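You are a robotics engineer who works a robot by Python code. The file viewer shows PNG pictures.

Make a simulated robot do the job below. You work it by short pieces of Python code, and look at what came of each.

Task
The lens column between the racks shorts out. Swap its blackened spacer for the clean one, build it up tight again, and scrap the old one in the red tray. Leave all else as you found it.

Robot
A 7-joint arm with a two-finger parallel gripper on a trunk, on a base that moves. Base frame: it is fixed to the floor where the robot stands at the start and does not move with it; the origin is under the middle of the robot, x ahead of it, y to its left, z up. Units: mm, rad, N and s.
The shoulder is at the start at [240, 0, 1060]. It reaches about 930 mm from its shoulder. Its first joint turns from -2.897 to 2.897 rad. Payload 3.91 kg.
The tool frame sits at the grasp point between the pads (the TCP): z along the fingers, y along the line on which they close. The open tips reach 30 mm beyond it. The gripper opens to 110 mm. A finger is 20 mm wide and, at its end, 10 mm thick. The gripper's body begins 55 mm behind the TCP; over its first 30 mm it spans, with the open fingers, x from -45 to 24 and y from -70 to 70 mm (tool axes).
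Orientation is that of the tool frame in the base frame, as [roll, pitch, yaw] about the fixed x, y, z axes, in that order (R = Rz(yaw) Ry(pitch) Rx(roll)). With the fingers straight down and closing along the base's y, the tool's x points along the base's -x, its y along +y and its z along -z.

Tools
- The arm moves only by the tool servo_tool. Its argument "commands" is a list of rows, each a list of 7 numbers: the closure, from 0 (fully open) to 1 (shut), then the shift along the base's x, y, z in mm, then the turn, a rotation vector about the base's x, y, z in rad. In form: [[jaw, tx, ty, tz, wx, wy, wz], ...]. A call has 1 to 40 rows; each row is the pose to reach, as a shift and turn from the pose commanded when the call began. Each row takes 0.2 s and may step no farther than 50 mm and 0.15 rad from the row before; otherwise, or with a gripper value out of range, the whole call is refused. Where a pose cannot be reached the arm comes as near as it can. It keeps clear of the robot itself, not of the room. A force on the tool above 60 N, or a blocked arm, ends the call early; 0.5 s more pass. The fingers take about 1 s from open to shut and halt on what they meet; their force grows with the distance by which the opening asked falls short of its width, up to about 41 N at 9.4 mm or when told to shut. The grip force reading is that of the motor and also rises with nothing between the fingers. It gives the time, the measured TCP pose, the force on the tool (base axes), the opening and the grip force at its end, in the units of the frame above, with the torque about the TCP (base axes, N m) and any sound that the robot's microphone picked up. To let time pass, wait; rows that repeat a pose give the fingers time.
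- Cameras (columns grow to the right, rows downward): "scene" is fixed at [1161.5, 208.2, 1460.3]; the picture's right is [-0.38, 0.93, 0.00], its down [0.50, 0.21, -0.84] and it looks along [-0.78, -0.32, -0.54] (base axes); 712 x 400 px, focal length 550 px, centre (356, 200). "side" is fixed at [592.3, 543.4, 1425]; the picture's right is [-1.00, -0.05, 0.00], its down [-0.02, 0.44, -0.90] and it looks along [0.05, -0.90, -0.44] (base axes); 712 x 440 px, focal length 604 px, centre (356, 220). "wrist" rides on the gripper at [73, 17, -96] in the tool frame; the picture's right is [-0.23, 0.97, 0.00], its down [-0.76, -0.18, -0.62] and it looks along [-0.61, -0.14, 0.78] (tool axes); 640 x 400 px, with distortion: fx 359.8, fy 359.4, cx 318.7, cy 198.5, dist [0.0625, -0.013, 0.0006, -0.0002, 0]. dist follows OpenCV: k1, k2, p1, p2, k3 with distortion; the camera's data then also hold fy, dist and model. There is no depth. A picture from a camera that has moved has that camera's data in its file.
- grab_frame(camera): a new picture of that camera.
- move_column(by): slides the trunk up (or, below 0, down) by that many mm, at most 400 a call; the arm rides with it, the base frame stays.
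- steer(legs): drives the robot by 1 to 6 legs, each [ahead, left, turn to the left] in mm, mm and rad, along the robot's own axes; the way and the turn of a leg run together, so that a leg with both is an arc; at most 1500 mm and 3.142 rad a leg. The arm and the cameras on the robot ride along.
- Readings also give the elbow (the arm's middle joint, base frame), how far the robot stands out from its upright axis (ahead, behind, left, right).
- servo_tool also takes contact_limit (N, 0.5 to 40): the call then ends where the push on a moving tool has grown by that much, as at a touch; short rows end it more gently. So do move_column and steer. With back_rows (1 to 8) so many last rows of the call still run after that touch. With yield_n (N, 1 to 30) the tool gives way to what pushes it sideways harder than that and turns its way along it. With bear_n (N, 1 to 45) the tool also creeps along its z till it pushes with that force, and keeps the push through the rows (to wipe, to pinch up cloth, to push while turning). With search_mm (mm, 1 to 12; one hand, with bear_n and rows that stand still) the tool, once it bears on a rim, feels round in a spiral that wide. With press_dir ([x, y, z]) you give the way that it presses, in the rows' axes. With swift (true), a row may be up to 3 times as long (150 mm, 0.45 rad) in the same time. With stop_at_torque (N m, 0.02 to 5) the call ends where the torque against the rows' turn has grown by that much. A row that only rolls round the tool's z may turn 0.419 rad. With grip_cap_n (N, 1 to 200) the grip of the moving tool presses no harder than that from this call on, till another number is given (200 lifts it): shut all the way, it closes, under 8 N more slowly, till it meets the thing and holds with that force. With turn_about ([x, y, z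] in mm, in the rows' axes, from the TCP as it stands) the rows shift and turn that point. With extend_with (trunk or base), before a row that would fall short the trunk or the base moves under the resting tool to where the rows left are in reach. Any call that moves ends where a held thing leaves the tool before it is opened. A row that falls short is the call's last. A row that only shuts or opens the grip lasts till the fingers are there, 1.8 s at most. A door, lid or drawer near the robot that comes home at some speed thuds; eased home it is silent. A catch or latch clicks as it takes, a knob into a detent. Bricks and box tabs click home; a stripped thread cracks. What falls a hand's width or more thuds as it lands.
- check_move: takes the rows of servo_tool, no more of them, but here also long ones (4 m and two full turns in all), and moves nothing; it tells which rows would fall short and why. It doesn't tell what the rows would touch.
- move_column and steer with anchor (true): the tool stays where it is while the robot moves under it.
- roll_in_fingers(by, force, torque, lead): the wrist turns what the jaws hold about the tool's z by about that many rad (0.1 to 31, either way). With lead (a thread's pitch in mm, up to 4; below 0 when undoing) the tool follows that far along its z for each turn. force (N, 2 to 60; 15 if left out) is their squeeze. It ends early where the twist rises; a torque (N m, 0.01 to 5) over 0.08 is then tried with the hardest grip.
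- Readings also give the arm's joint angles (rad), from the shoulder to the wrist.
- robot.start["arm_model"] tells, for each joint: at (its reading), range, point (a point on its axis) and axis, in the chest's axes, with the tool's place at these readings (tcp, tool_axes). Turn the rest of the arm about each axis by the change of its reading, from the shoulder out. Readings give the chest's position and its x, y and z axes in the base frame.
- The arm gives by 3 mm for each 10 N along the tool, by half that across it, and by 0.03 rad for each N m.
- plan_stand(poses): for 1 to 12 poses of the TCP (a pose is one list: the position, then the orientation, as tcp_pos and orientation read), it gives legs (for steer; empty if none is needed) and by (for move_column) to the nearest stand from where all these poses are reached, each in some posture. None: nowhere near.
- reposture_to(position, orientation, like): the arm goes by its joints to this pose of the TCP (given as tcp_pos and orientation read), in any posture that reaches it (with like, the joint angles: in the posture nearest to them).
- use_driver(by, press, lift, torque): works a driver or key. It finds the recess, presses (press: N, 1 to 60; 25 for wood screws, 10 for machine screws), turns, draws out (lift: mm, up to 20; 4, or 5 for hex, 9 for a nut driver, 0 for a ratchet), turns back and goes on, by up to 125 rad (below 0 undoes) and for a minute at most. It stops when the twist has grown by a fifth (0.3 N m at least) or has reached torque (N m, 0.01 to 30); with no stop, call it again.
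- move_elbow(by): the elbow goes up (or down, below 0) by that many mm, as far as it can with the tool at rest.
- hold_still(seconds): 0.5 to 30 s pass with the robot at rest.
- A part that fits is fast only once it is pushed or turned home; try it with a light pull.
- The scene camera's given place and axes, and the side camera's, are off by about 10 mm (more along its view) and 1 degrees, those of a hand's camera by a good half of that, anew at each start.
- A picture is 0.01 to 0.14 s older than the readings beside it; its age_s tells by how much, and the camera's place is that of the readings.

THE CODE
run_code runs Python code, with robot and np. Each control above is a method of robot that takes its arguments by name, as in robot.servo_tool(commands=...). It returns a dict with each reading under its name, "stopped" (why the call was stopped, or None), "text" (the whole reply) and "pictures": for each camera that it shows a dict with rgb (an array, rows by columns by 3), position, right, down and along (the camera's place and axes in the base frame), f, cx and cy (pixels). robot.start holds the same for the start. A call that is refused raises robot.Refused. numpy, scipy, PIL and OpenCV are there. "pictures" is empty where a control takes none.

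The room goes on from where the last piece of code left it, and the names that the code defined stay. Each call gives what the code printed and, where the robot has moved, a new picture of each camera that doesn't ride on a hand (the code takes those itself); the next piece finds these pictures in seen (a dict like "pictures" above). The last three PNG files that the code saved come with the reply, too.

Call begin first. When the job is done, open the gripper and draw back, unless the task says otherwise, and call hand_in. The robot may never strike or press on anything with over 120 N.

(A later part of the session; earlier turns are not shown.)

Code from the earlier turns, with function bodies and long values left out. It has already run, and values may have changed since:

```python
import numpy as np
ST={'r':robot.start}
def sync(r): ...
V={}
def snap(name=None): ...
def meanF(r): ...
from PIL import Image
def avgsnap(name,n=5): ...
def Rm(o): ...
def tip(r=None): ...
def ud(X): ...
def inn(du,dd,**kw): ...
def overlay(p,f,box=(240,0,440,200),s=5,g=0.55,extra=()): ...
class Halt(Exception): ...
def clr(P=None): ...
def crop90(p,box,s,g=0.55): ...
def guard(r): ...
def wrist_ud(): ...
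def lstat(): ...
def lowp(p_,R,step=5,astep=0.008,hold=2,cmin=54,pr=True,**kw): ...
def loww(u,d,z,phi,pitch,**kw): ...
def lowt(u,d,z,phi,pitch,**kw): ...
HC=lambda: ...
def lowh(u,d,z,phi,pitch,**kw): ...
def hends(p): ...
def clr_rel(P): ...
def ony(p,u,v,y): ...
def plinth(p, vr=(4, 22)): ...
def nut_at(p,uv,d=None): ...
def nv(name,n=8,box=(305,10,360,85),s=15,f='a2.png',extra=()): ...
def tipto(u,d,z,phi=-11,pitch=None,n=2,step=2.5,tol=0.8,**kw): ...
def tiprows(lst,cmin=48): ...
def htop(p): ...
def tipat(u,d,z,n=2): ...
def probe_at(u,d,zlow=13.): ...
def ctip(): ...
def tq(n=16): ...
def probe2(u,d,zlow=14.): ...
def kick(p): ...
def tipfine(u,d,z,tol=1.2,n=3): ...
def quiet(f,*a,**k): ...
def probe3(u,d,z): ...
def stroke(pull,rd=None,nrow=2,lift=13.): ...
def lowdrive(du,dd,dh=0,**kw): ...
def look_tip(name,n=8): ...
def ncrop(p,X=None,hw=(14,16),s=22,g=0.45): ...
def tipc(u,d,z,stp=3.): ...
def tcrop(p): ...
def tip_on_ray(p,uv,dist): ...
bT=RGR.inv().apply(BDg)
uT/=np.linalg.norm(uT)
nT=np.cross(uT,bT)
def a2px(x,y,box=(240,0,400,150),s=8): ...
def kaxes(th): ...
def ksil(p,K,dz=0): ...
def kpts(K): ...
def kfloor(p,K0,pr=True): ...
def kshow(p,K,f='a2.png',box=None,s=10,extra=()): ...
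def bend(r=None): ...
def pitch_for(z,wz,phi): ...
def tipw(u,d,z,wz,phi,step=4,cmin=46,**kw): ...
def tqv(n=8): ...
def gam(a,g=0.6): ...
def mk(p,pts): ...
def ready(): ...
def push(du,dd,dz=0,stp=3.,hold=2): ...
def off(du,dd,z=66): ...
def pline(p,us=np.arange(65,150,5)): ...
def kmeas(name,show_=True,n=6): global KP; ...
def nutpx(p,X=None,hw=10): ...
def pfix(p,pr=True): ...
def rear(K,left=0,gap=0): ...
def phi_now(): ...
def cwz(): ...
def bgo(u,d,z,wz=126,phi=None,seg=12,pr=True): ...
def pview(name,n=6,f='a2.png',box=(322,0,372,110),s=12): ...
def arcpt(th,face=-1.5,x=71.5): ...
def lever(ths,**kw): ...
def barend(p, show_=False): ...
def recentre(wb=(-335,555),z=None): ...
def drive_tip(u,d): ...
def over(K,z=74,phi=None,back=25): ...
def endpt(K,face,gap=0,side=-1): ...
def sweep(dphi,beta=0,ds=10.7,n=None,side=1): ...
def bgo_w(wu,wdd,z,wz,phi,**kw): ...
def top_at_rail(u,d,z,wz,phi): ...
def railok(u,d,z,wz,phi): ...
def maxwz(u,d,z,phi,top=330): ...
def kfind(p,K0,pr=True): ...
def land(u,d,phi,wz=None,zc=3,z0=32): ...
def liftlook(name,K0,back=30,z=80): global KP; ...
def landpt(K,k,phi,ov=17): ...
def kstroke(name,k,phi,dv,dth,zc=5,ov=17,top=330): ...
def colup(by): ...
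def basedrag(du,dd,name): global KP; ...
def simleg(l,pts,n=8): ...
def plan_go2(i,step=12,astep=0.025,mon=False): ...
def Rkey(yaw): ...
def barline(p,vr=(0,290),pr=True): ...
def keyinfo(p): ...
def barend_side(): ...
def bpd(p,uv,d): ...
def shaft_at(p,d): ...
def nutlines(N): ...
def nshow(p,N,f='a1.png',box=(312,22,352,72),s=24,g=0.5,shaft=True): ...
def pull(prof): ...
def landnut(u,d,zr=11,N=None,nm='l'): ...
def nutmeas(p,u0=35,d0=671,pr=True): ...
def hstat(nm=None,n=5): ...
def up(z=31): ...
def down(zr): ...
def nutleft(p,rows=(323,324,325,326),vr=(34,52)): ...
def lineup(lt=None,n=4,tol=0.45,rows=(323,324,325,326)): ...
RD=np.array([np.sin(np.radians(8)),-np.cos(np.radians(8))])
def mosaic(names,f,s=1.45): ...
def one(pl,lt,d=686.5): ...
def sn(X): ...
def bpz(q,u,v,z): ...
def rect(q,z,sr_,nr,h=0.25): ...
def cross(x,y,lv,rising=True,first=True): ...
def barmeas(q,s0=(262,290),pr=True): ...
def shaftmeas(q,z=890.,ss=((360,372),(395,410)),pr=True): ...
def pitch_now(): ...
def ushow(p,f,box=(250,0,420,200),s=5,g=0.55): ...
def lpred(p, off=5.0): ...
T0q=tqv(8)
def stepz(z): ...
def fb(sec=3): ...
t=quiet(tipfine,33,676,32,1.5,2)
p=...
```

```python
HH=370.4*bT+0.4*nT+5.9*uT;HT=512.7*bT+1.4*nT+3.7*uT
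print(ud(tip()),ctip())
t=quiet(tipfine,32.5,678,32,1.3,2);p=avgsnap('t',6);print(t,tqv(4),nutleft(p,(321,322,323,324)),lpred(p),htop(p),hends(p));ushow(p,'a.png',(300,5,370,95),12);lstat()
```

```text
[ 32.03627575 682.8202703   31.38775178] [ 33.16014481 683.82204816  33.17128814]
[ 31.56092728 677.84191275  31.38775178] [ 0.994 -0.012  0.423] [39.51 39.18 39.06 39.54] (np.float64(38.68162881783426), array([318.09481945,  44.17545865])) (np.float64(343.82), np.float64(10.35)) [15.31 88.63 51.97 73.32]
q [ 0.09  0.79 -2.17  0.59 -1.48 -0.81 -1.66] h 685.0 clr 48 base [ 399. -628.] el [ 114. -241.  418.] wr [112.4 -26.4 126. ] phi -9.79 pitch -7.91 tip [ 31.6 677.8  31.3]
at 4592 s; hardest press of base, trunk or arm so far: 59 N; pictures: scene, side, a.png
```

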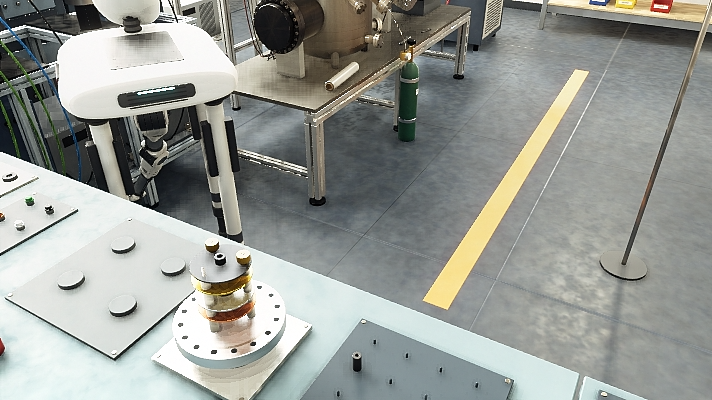

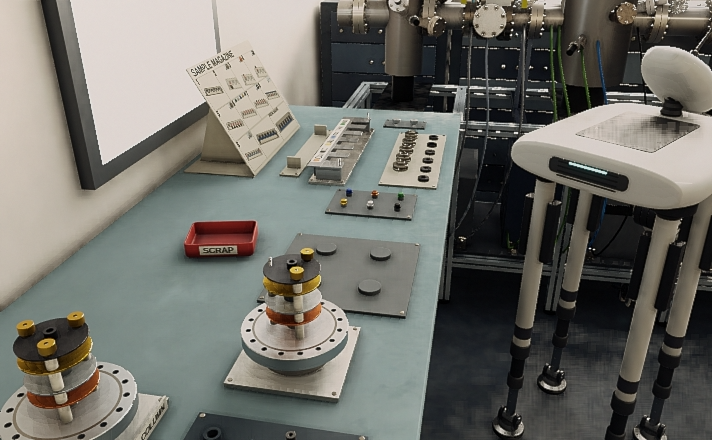

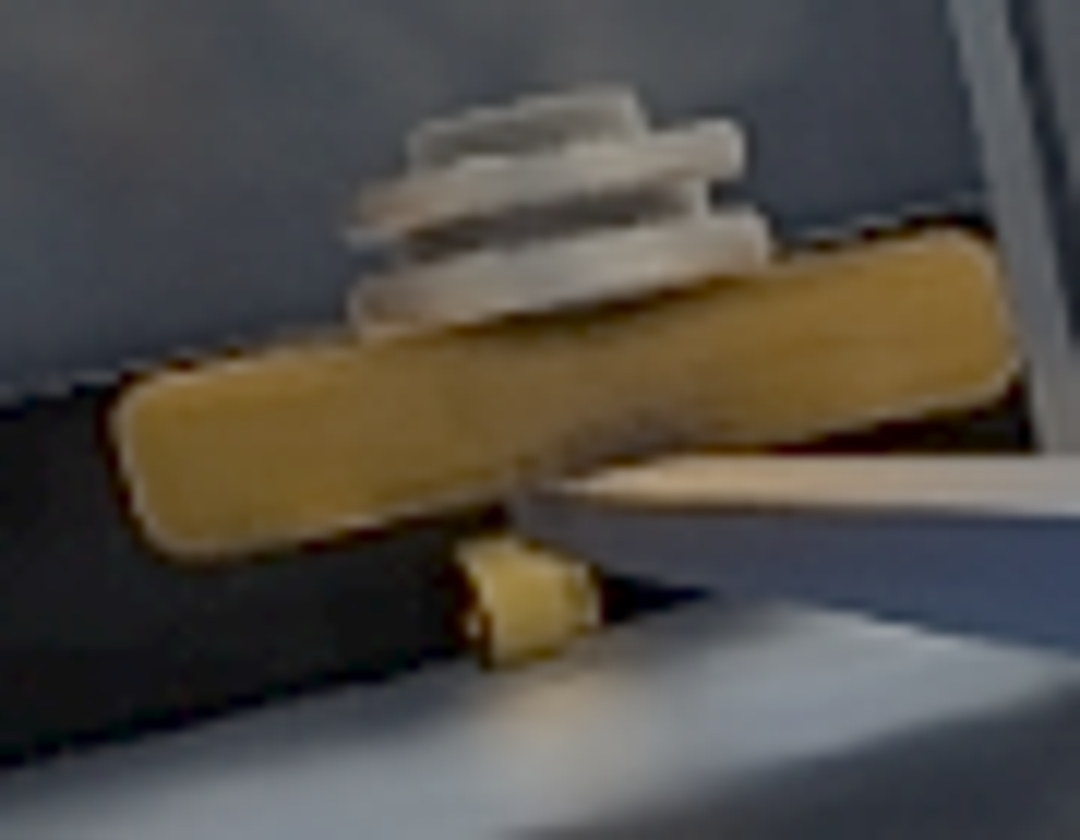

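```python
nutmeas(V['t'])
T0q=tqv(8);print('free',T0q)
def rd(n=5,tag=''):
    t=tqv(n);p=avgsnap('t',3);print(tag,'cmd',ctip().round(1),'tip',ud(tip()).round(1),'dT',(t-T0q).round(3),htop(p)[0],hends(p)[2:]);return t-T0q
def mv(a=0,dz=0,du=0,k=2):
    quiet(tiprows,[(RD[0]*a*(i+1)/k+du*(i+1)/k,RD[1]*a*(i+1)/k,dz*(i+1)/k) for i in range(k)]+[(RD[0]*a+du,RD[1]*a,dz)]*2,cmin=45)
mv(-1.0,18-ctip()[2],k=5);rd()
for i in range(3):
    mv(0,-2.5);dt=rd()
    if dt[0]<-0.1: break
if dt[0]<-0.08:
    for i in range(9):
        mv(2.5);dt=rd(4,str(i));V['s%d'%i]=V['t']
        if dt[0]>-0.02: break
```

```text
plinth off -0.33 (16) left edge 37.8 right edge 24.5 top 16.50 lum 60 bg 10
free [ 0.988 -0.001  0.437]
 cmd [ 32.4 679.   18. ] tip [ 33.2 680.8  19.9] dT [-0.006  0.001  0.114] 344.17 [51.97 73.22]
 cmd [ 32.4 679.   15.5] tip [ 33.8 680.7  18.7] dT [-0.01   0.015  0.191] 343.84 [52.1  73.42]
 cmd [ 32.4 679.   13. ] tip [ 34.5 680.7  17.8] dT [-0.01  -0.005  0.252] 343.67 [51.95 73.22]
 cmd [ 32.4 679.   10.5] tip [ 34.7 679.6  13.4] dT [-0.123 -0.021 -0.104] 344.08 [51.93 73.13]
0 cmd [ 32.7 676.5  10.5] tip [ 34.7 677.3  10.5] dT [-0.13   0.006  0.035] 343.94 [51.89 73.22]
1 cmd [ 33.1 674.   10.5] tip [ 35.  675.9  10.8] dT [-0.135  0.001  0.113] 344.08 [51.98 73.03]
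2 cmd [ 33.4 671.6  10.5] tip [ 35.7 672.8  10.3] dT [-0.13   0.001 -0.012] 344.56 [52.06 73.03]
3 cmd [ 33.8 669.1  10.5] tip [ 37.  668.3  11.2] dT [-0.136 -0.001  0.089] 344.3 [51.98 72.83]
4 cmd [ 34.1 666.6  10.5] tip [ 36.9 666.5  10.9] dT [-0.121  0.006  0.12 ] 344.73 [51.93 73.03]
5 cmd [ 34.4 664.1  10.5] tip [ 36.  663.9  11.5] dT [-0.125  0.001 -0.084] 344.39 [52.01 73.42]
6 cmd [ 34.8 661.7  10.5] tip [ 35.7 660.8  10.7] dT [-0.12  -0.001  0.403] 344.16 [51.84 73.03]
7 cmd [ 35.1 659.2  10.5] tip [ 35.5 658.2  11.1] dT [-0.14  -0.017 -0.009] 344.32 [51.85 73.42]
8 cmd [ 35.5 656.7  10.5] tip [ 37.  655.9  10.1] dT [-0.141 -0.002  0.156] 344.32 [51.79 73.22]
at 4637 s; hardest press of base, trunk or arm so far: 59 N; pictures: scene, side
```

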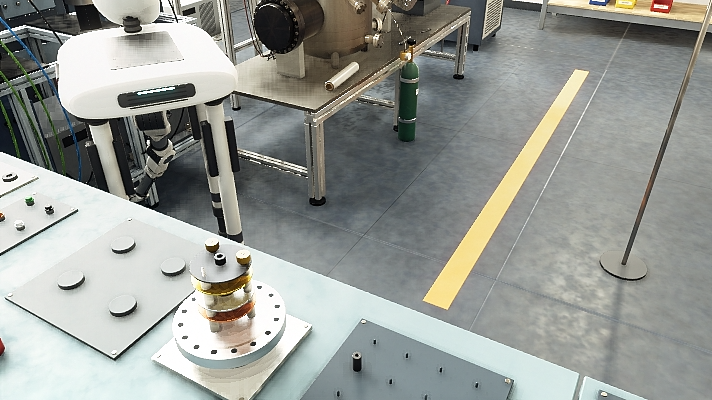

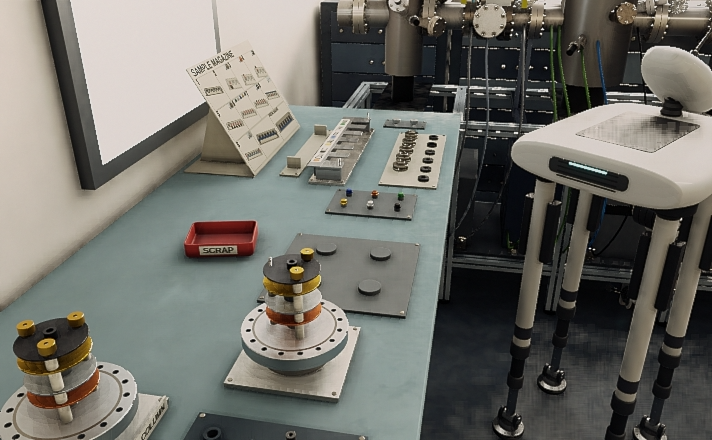

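```python
mv(0.5,26,k=5);rd()
t=quiet(tipfine,25,655,36,1.5,2);print(t)
p=avgsnap('n3',10);ushow(p,'a.png',(305,15,345,75),18);nutmeas(p)
```

```text
cmd [ 35.6 656.2  36.5] tip [ 35.6 656.5  42.6] dT [-0.522  0.001 -0.231] 345.64 [51.66 71.65]
[ 24.36966829 654.59342121  35.59215732]
plinth off 0.44 (14) left edge 37.0 right edge 23.8 top 16.80 lum 58 bg 4
at 4644 s; hardest press of base, trunk or arm so far: 59 N; pictures: scene, side, a.png
```

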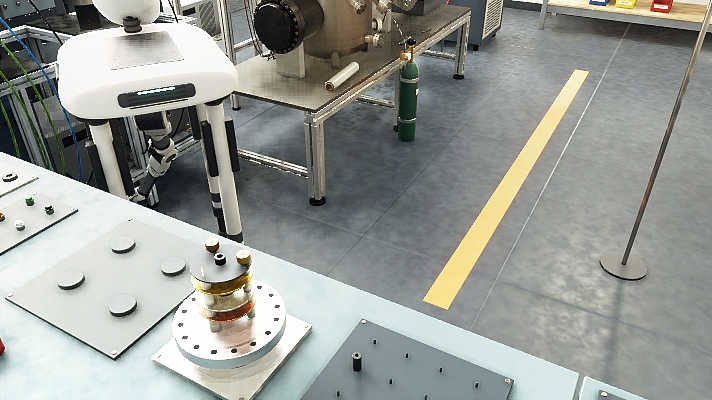

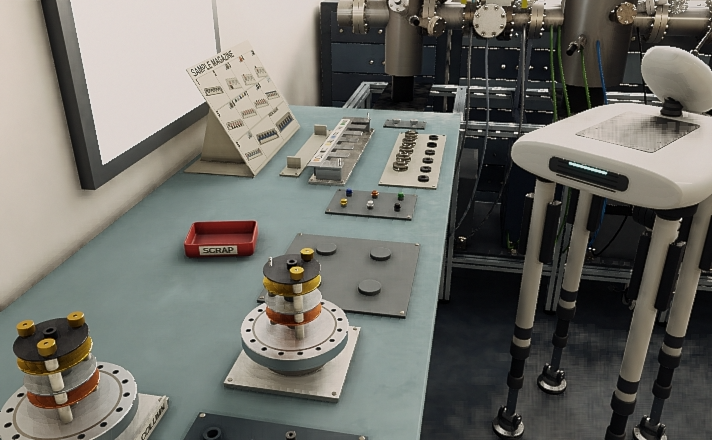

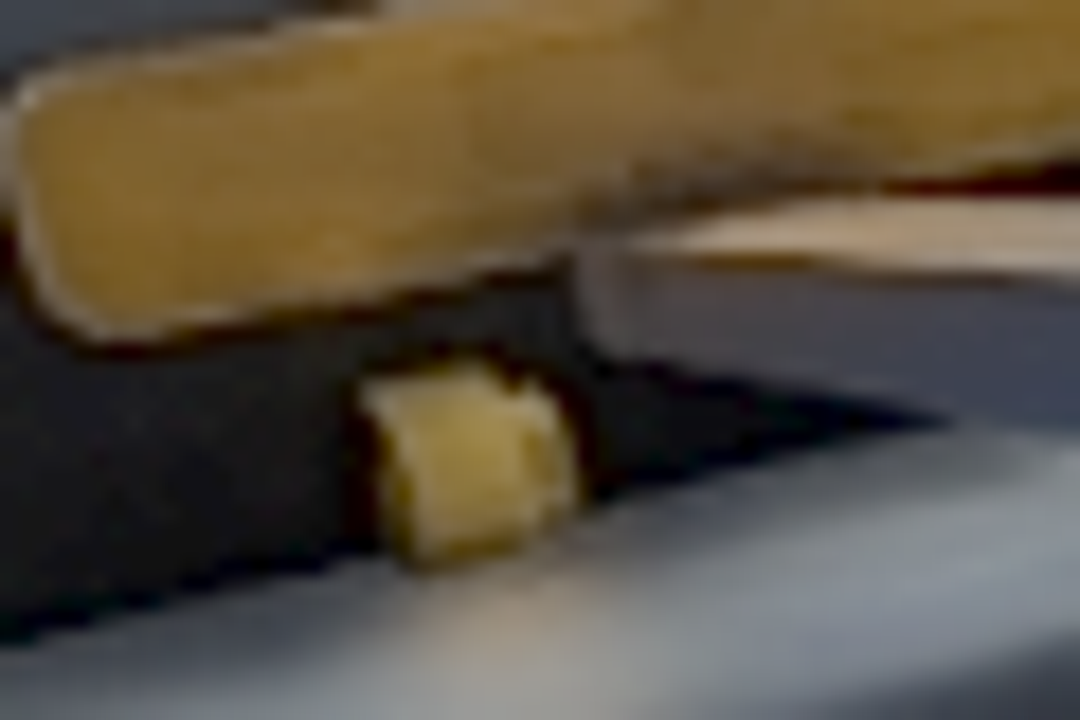

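```python
print(tqv(6),htop(V['n3']),hends(V['n3']));r=robot.hold_still(seconds=3);ST['r']=r;print(meanF(r))
p=avgsnap('n4',6);ushow(p,'a.png',(270,0,400,150),8)
ims=[np.rot90((255*(V[k]['rgb'][5:95,305:365].astype(float)/255)**0.55).astype(np.uint8)) for k in ['s%d'%i for i in range(9)]]
M=np.vstack([np.hstack(ims[i*3:i*3+3]) for i in range(3)]);Image.fromarray(M).resize((M.shape[1]*6,M.shape[0]*6),Image.BICUBIC).save('b.png')
```

```text
[0.477 0.013 0.275] (np.float64(345.61), np.float64(10.25)) [15.74 87.78 51.76 72.04]
[-0.05 -0.02 -1.86]
at 4650 s; hardest press of base, trunk or arm so far: 59 N; pictures: scene, side, a.png, b.png
```

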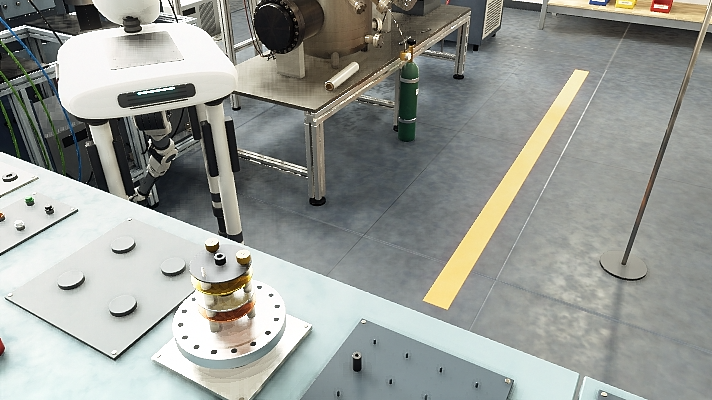

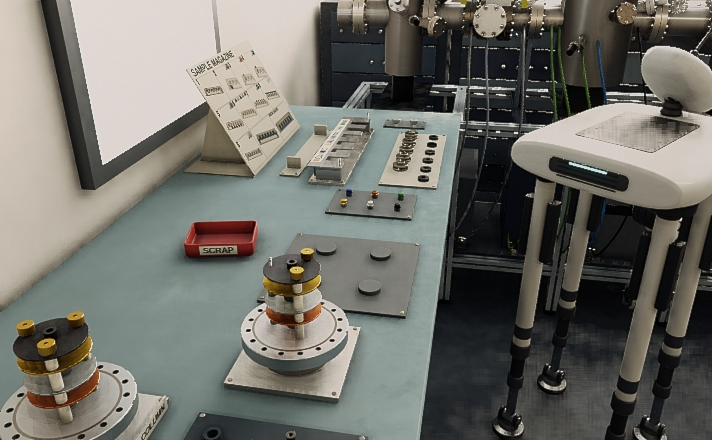

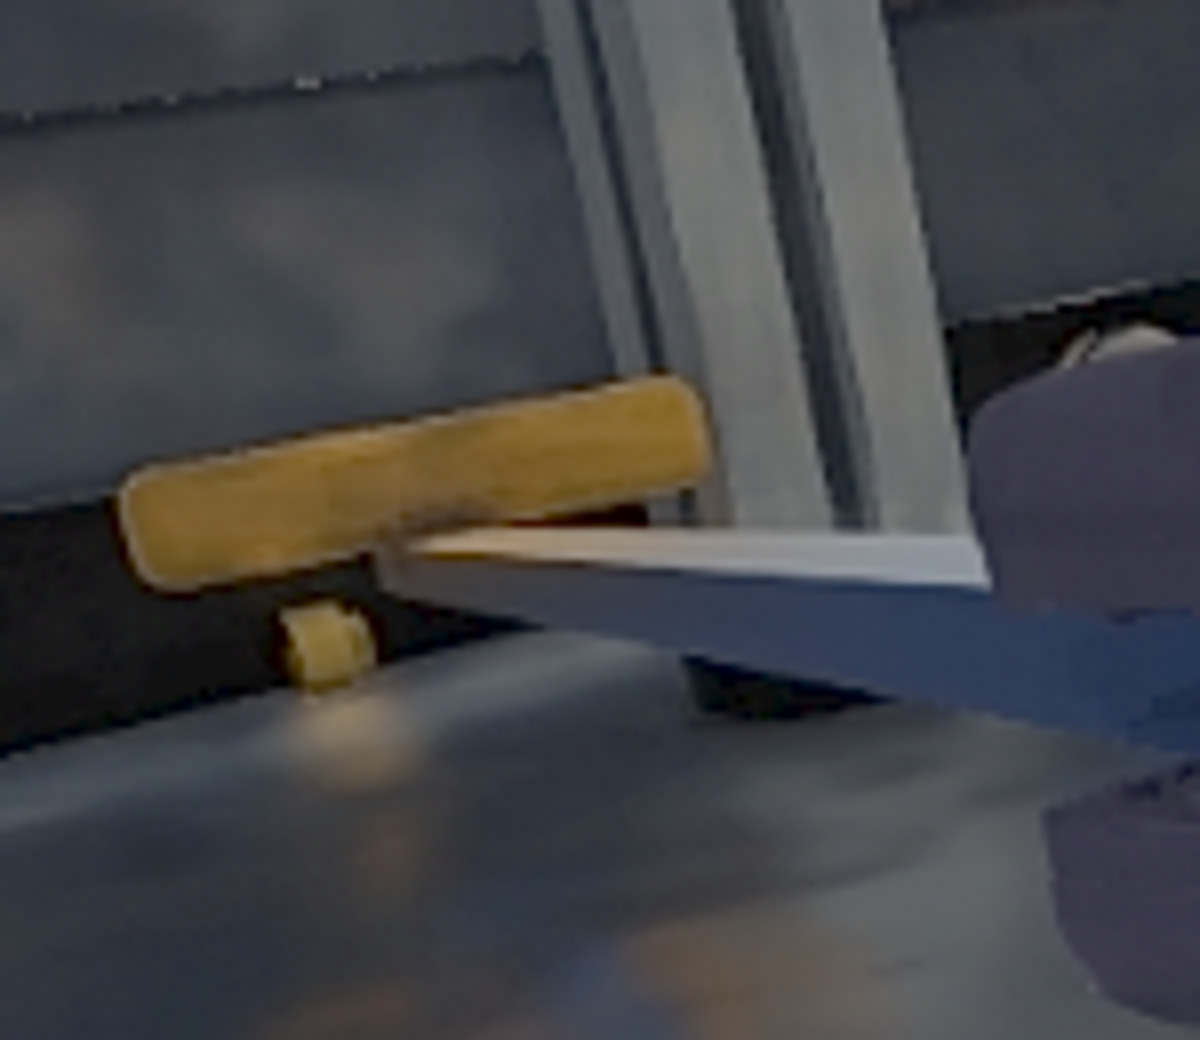

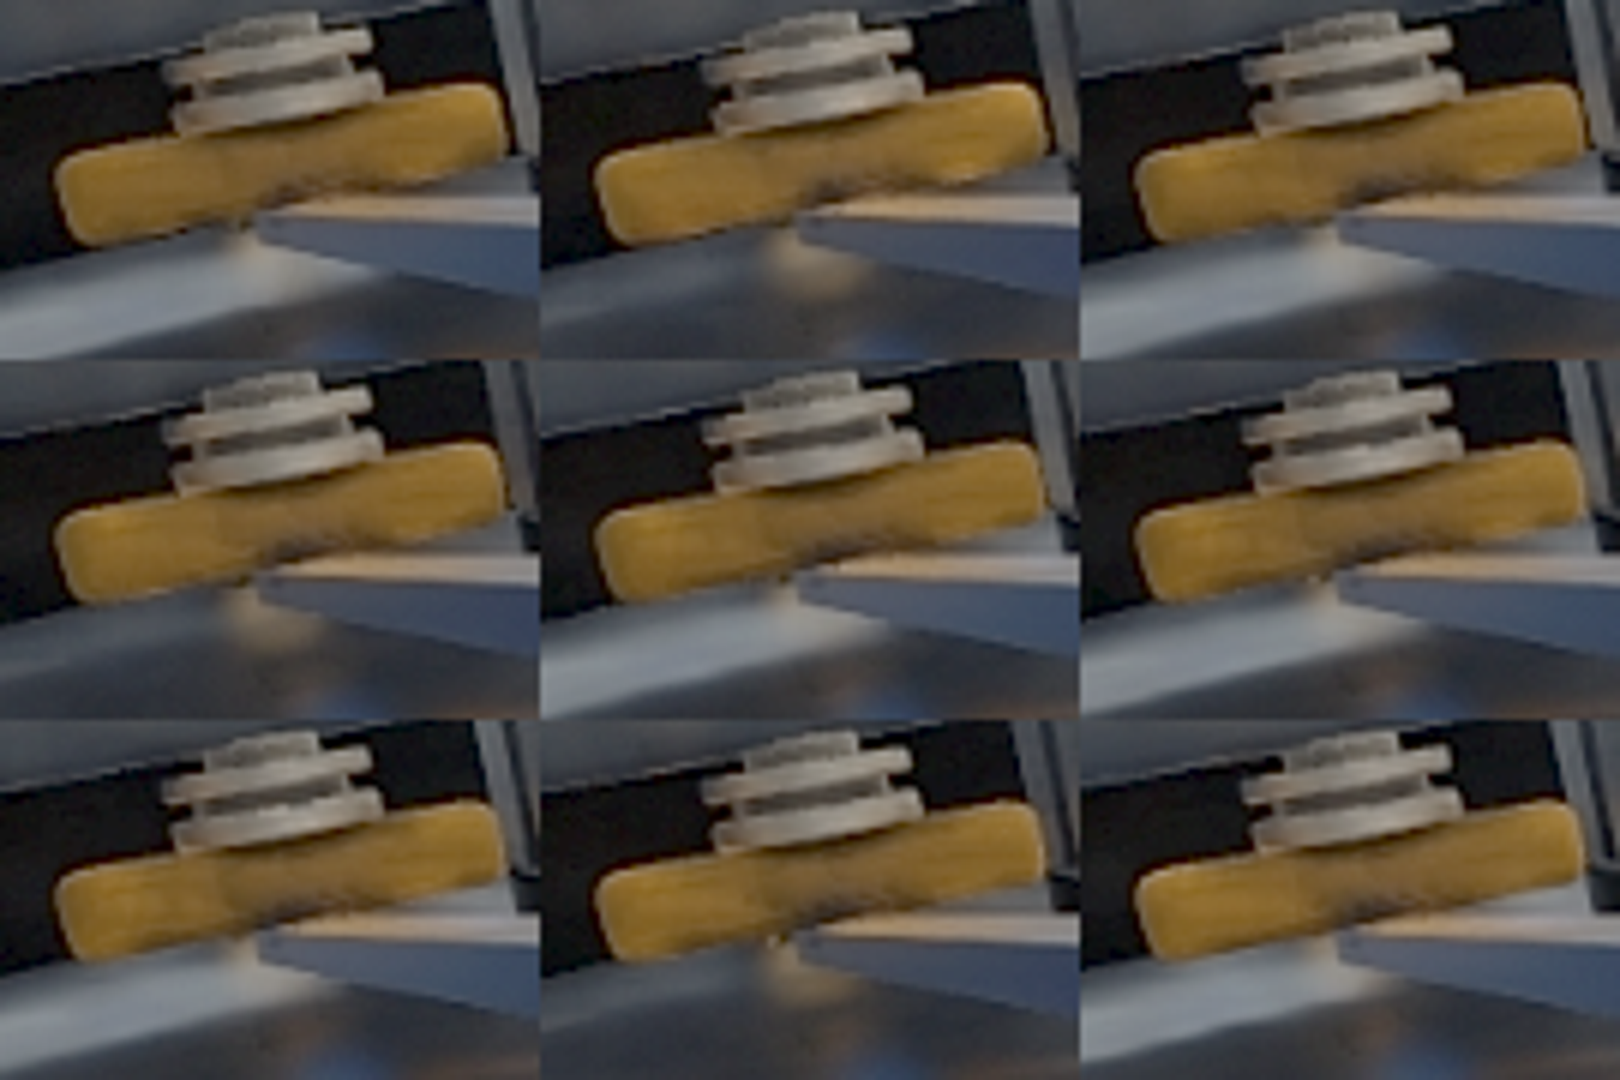

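```python
HH=380*bT-1.2*nT+9*uT;HT=522.3*bT-1.5*nT+7.8*uT
sync(ST['r']);print(ud(tip()))
t=quiet(tipfine,33,678.5,32,1.3,3);p=avgsnap('t',6);print(t,nutleft(p,(321,322,323,324)),lpred(p),htop(p),hends(p));ushow(p,'a.png',(300,5,370,95),12);lstat()
T0q=tqv(12);print(T0q)
```

```text
[ 19.61760483 664.03751484  38.40096625]
[ 32.92198384 678.91860448  31.2149621 ] [41.71 40.58 41.66 41.64] (np.float64(38.33506099282898), array([320.57796066,  43.14354385])) (np.float64(345.87), np.float64(10.46)) [16.08 87.83 51.96 71.75]
q [ 0.16  0.79 -2.17  0.68 -1.48 -0.81 -1.72] h 685.0 clr 49 base [ 399. -628.] el [ 101. -250.  418.] wr [115.9 -34.7 125.6] phi -9.59 pitch -8.11 tip [ 32.9 678.9  31.2]
[0.462 0.002 0.277]
at 4660 s; hardest press of base, trunk or arm so far: 59 N; pictures: scene, side, a.png
```

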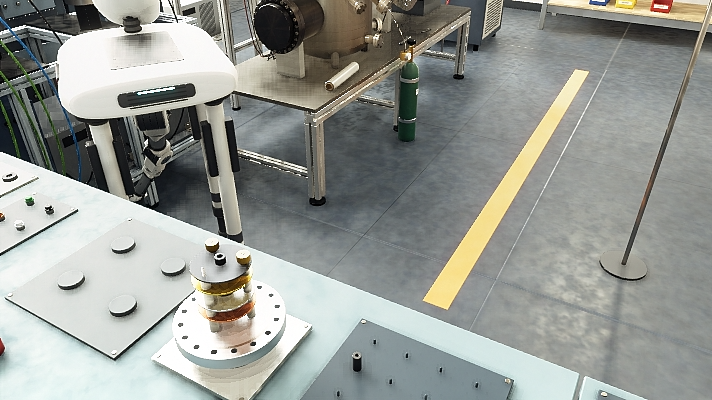

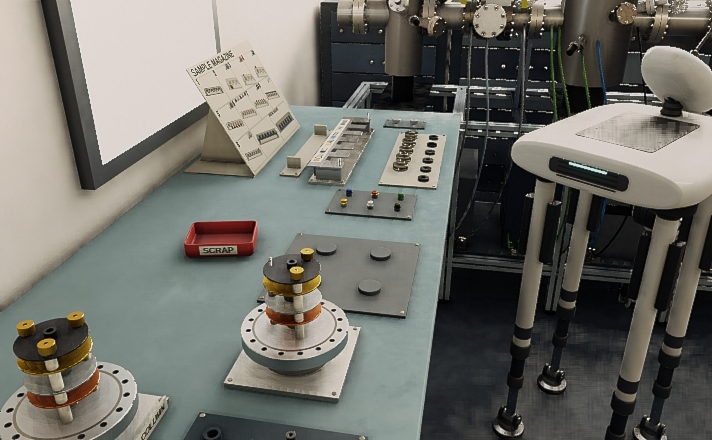

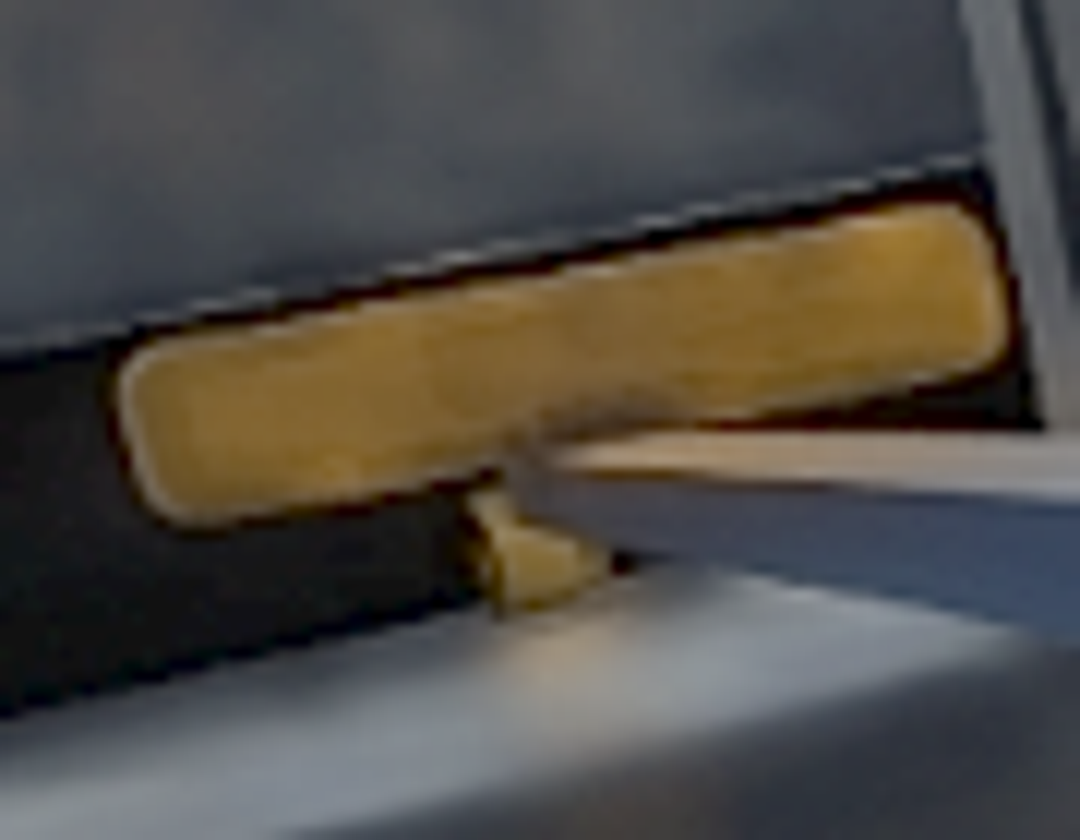

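```python
h0=htop(V['t'])[0]
mv(-0.5,20-ctip()[2],k=4);rd(10)
mv(0,-4,k=3);rd(10)
mv(0,-4,k=3);rd(10)
print(h0);ushow(V['t'],'a.png',(300,5,370,95),12)
```

```text
cmd [ 30.7 677.2  20. ] tip [ 32.  677.7  21.2] dT [ 0.019 -0.01   0.237] 346.0 [51.79 71.85]
 cmd [ 30.7 677.2  16. ] tip [ 33.9 677.1  16.8] dT [ 0.002 -0.013  0.177] 346.15 [51.75 71.85]
 cmd [ 30.7 677.2  12. ] tip [ 32.5 678.3  13.5] dT [ 0.019 -0.005 -0.297] 346.0 [51.93 71.55]
345.87
at 4679 s; hardest press of base, trunk or arm so far: 59 N; pictures: scene, side, a.png
```

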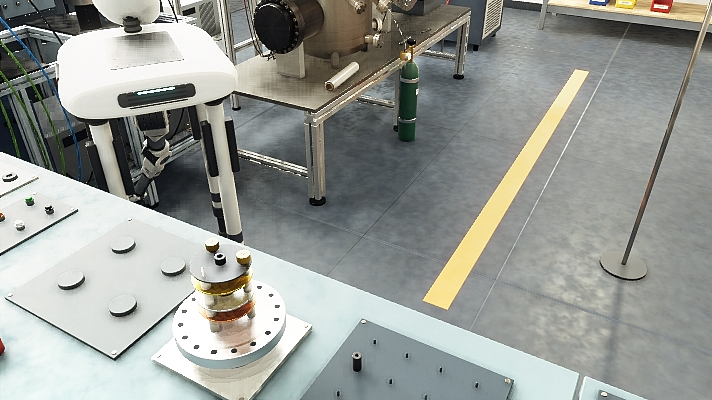

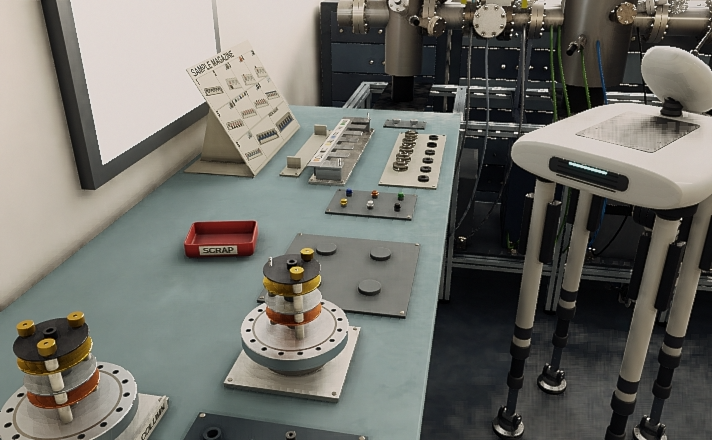

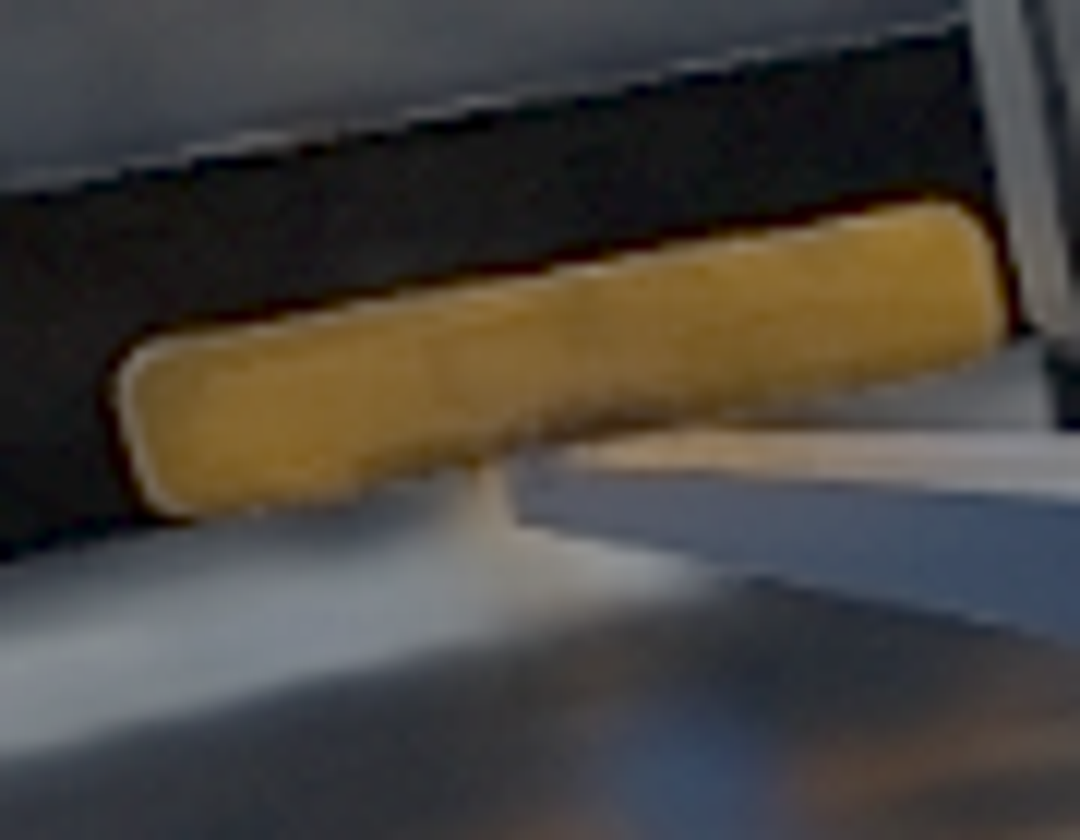

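```python
def try_land(u,d=678,z=11):
    quiet(up,30);t=quiet(tipfine,u,d,30,1.5,2);a=tqv(8);ha=htop(avgsnap('ta',5))[0];l=np.median(nutleft(V['ta'],(321,322,323,324)))
    quiet(down,z);b=tqv(8);hb=htop(avgsnap('t',5))[0]
    print('u',u,'edge %.1f'%l,'tip',ud(tip()).round(1),'dT %.3f'%(b-a)[0],'dh %.2f'%(hb-ha),hends(V['t'])[2:]);return (b-a)[0],hb-ha
for u in (24,42,15):
    dT,dh=try_land(u)
    if dT<-0.018 and dh>0.25: break
```

```text
u 24 edge 36.9 tip [ 24.5 678.7  14.9] dT 0.010 dh 0.06 [51.64 72.24]
u 42 edge 30.0 tip [ 44.  680.9  15.1] dT -0.003 dh 0.08 [51.53 71.94]
u 15 edge 29.7 tip [ 15.1 680.8  15.9] dT -0.020 dh 0.11 [51.83 72.14]
at 4717 s; hardest press of base, trunk or arm so far: 59 N; pictures: scene, side
```

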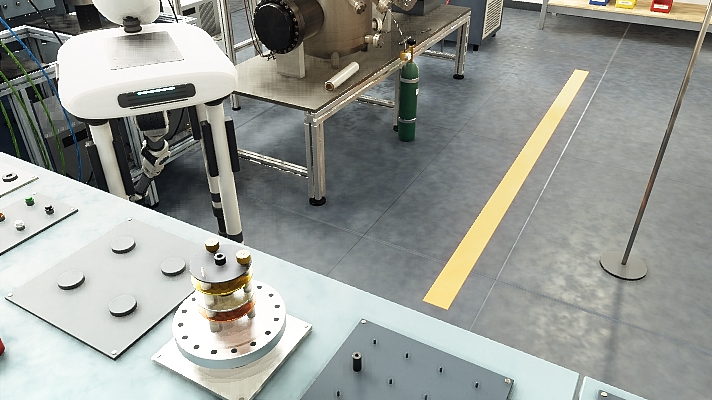

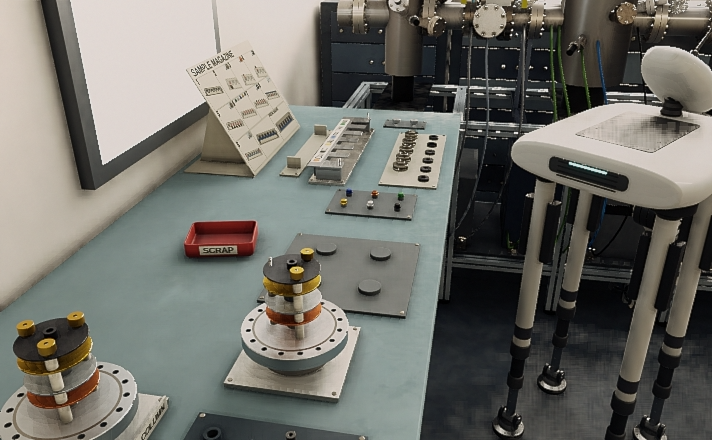

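```python
T0q=np.array([0.472,0,0.27])
mv(0,-4,k=3);rd(12);print(htop(avgsnap('t',8)))
mv(0,-3,k=3);rd(12);print(htop(avgsnap('t',8)),htop(V['ta']));ushow(V['t'],'a.png',(300,5,370,95),12)
```

```text
cmd [ 15.7 679.4   8.7] tip [ 16.1 678.3   6.7] dT [-0.034  0.004  0.308] 346.87 [51.57 71.75]
(np.float64(346.87), np.float64(10.95))
 cmd [ 15.7 679.4   5.7] tip [ 15.5 679.1   5.8] dT [-0.03  -0.004  0.168] 346.95 [51.63 71.75]
(np.float64(346.94), np.float64(10.67)) (np.float64(346.14), np.float64(10.41))
at 4731 s; hardest press of base, trunk or arm so far: 59 N; pictures: scene, side, a.png
```

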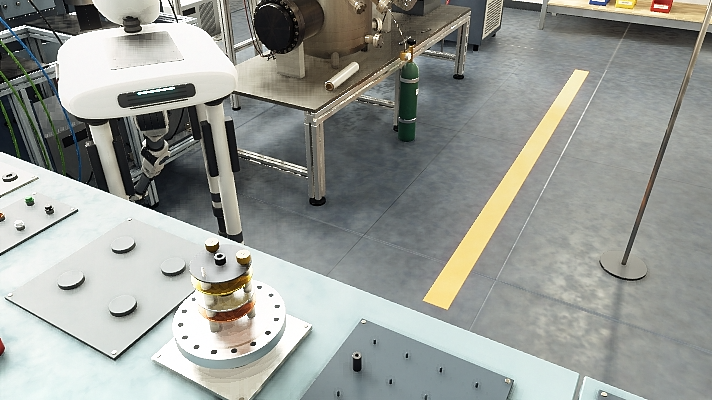

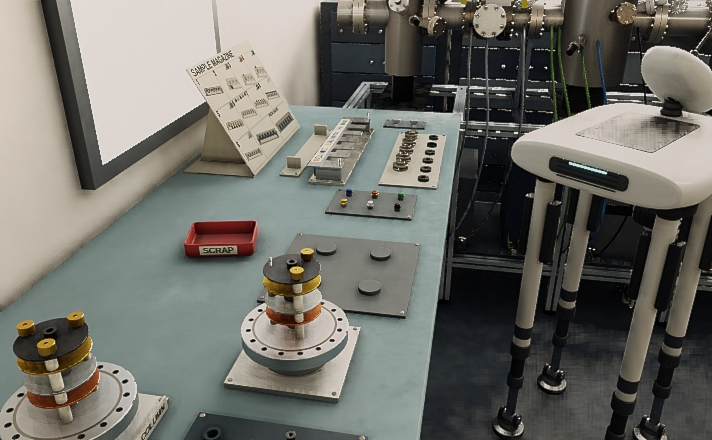

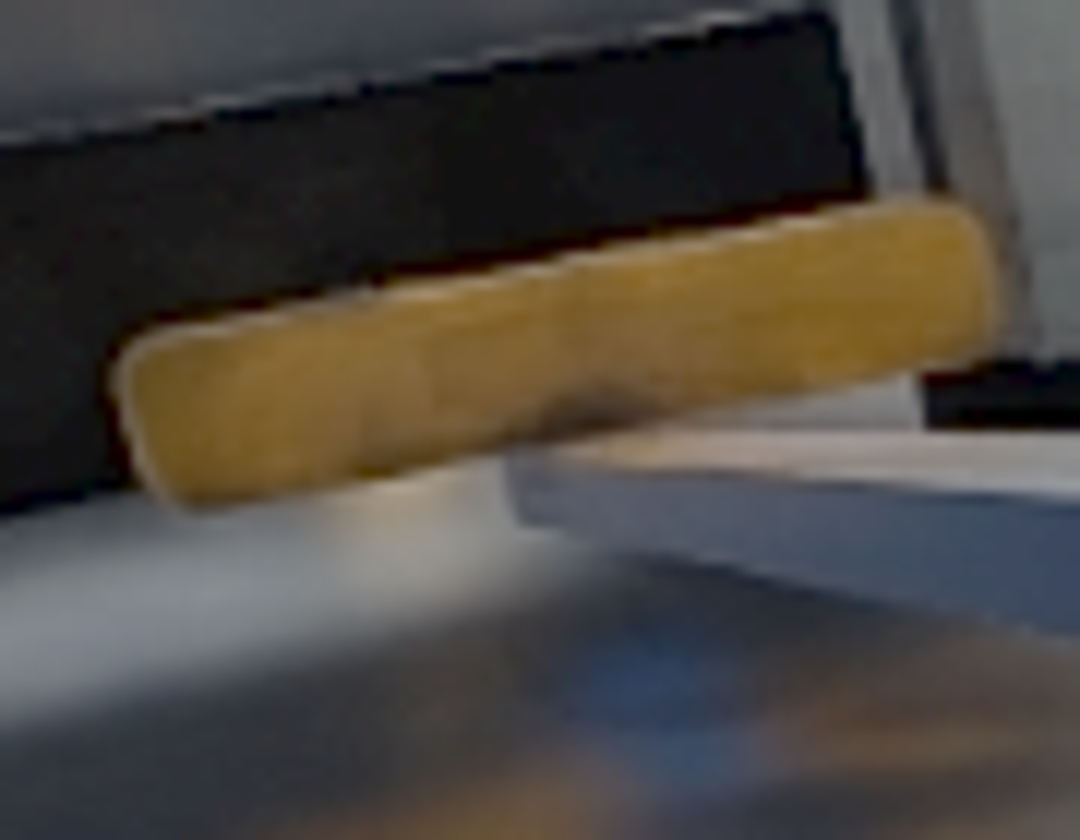

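```python
HT=521.3*bT+16.5*nT+7.8*uT
mv(0,7,k=3);rd(10);print(htop(avgsnap('t',8)))
if ud(tip())[2]<9.5: mv(0,3,k=2);rd(10);print(htop(avgsnap('t',8)))
```

```text
cmd [ 33.6 681.4  12.8] tip [ 33.8 681.3  10.7] dT [-0.03  -0.009 -0.107] 346.8 [51.81 72.24]
(np.float64(346.8), np.float64(10.75))
at 4738 s; hardest press of base, trunk or arm so far: 59 N; pictures: scene, side
```

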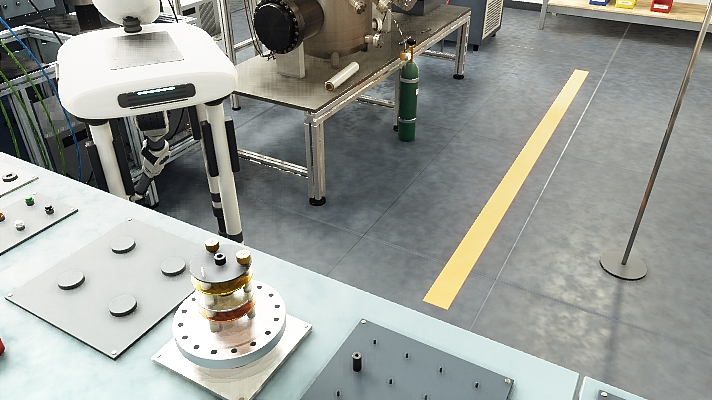

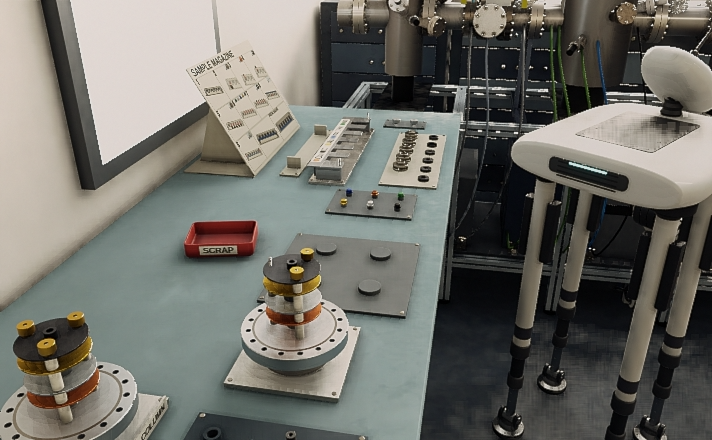

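```python
prof=[(7,4),(14,9),(21,14),(28,18),(35,21),(42,22)]
L_=[(*(RD*a),z) for a,z in prof];quiet(tiprows,L_,cmin=45);print(ud(tip()).round(1),ST['r']['clock'])
SER=[snap()]
for i in range(5):
    r=robot.hold_still(seconds=0.7);ST['r']=r;SER.append(snap())
def series(S,f='a.png',box=(290,10,350,90),s=6,nc=3):
    ims=[np.rot90((255*(p['rgb'][box[1]:box[3],box[0]:box[2]].astype(float)/255)**0.55).astype(np.uint8)) for p in S]
    while len(ims)%nc: ims.append(ims[0]*0)
    M=np.vstack([np.hstack(ims[i:i+nc]) for i in range(0,len(ims),nc)]);Image.fromarray(M).resize((M.shape[1]*s,M.shape[0]*s),Image.BICUBIC).save(f)
series(SER)
```

```text
[ 38.3 638.6  29.7] 4739.3
at 4743 s; hardest press of base, trunk or arm so far: 59 N; pictures: scene, side, a.png
```

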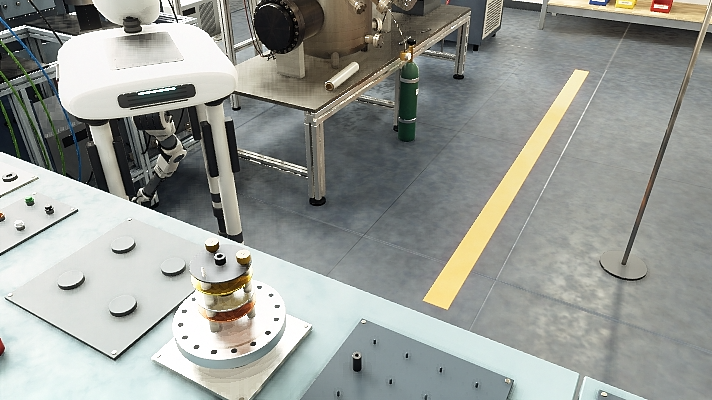

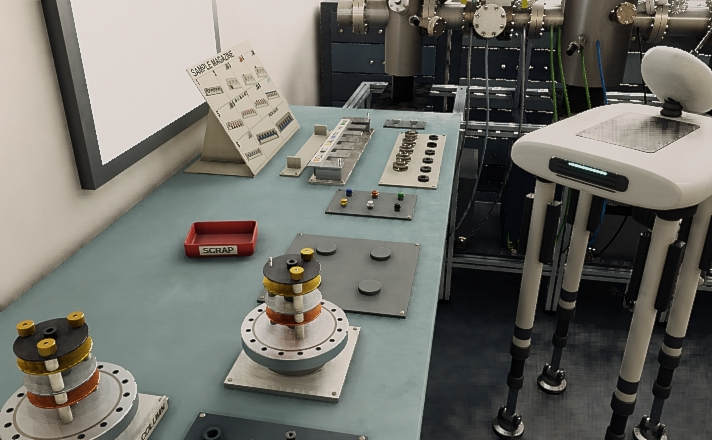

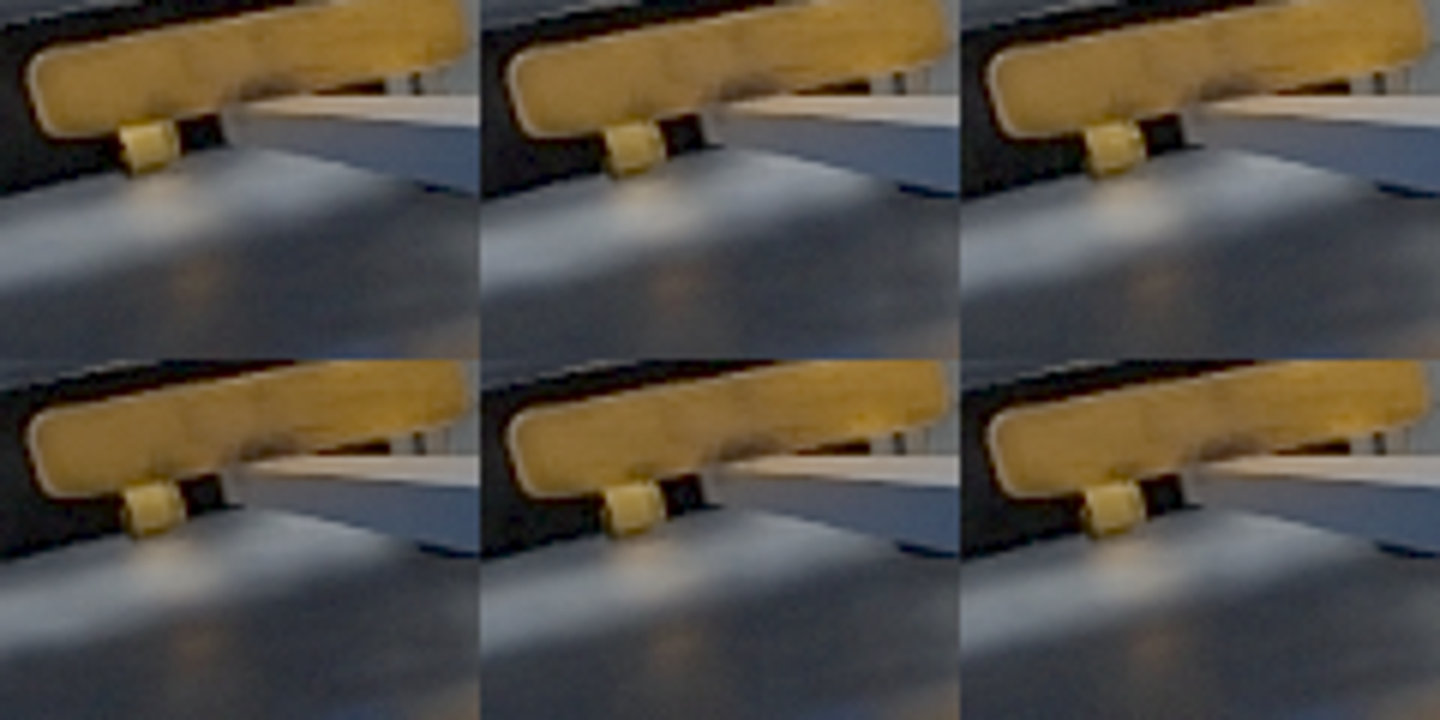

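```python
t=quiet(tipfine,42,636,38,1.5,2);print(t)
p=avgsnap('n5',12);ushow(p,'a.png',(305,10,345,70),18);nutmeas(p);print(htop(p),hends(p))
for k in('n2','n3','n4'): nutmeas(V[k])
```

```text
[ 42.46357264 635.38195866  36.89660351]
plinth off 0.58 (8) left edge 38.0 right edge 24.0 top 15.10 lum 57 bg 33
(np.float64(346.11), np.float64(10.38)) [15.74 87.59 51.67 71.85]
plinth off 0.10 (14) left edge 37.5 right edge 23.8 top 17.10 lum 50 bg 3
plinth off 0.44 (14) left edge 37.0 right edge 23.8 top 16.80 lum 58 bg 4
plinth off 0.38 (14) left edge 37.5 right edge 23.8 top 16.90 lum 49 bg 4
at 4744 s; hardest press of base, trunk or arm so far: 59 N; pictures: scene, side, a.png
```

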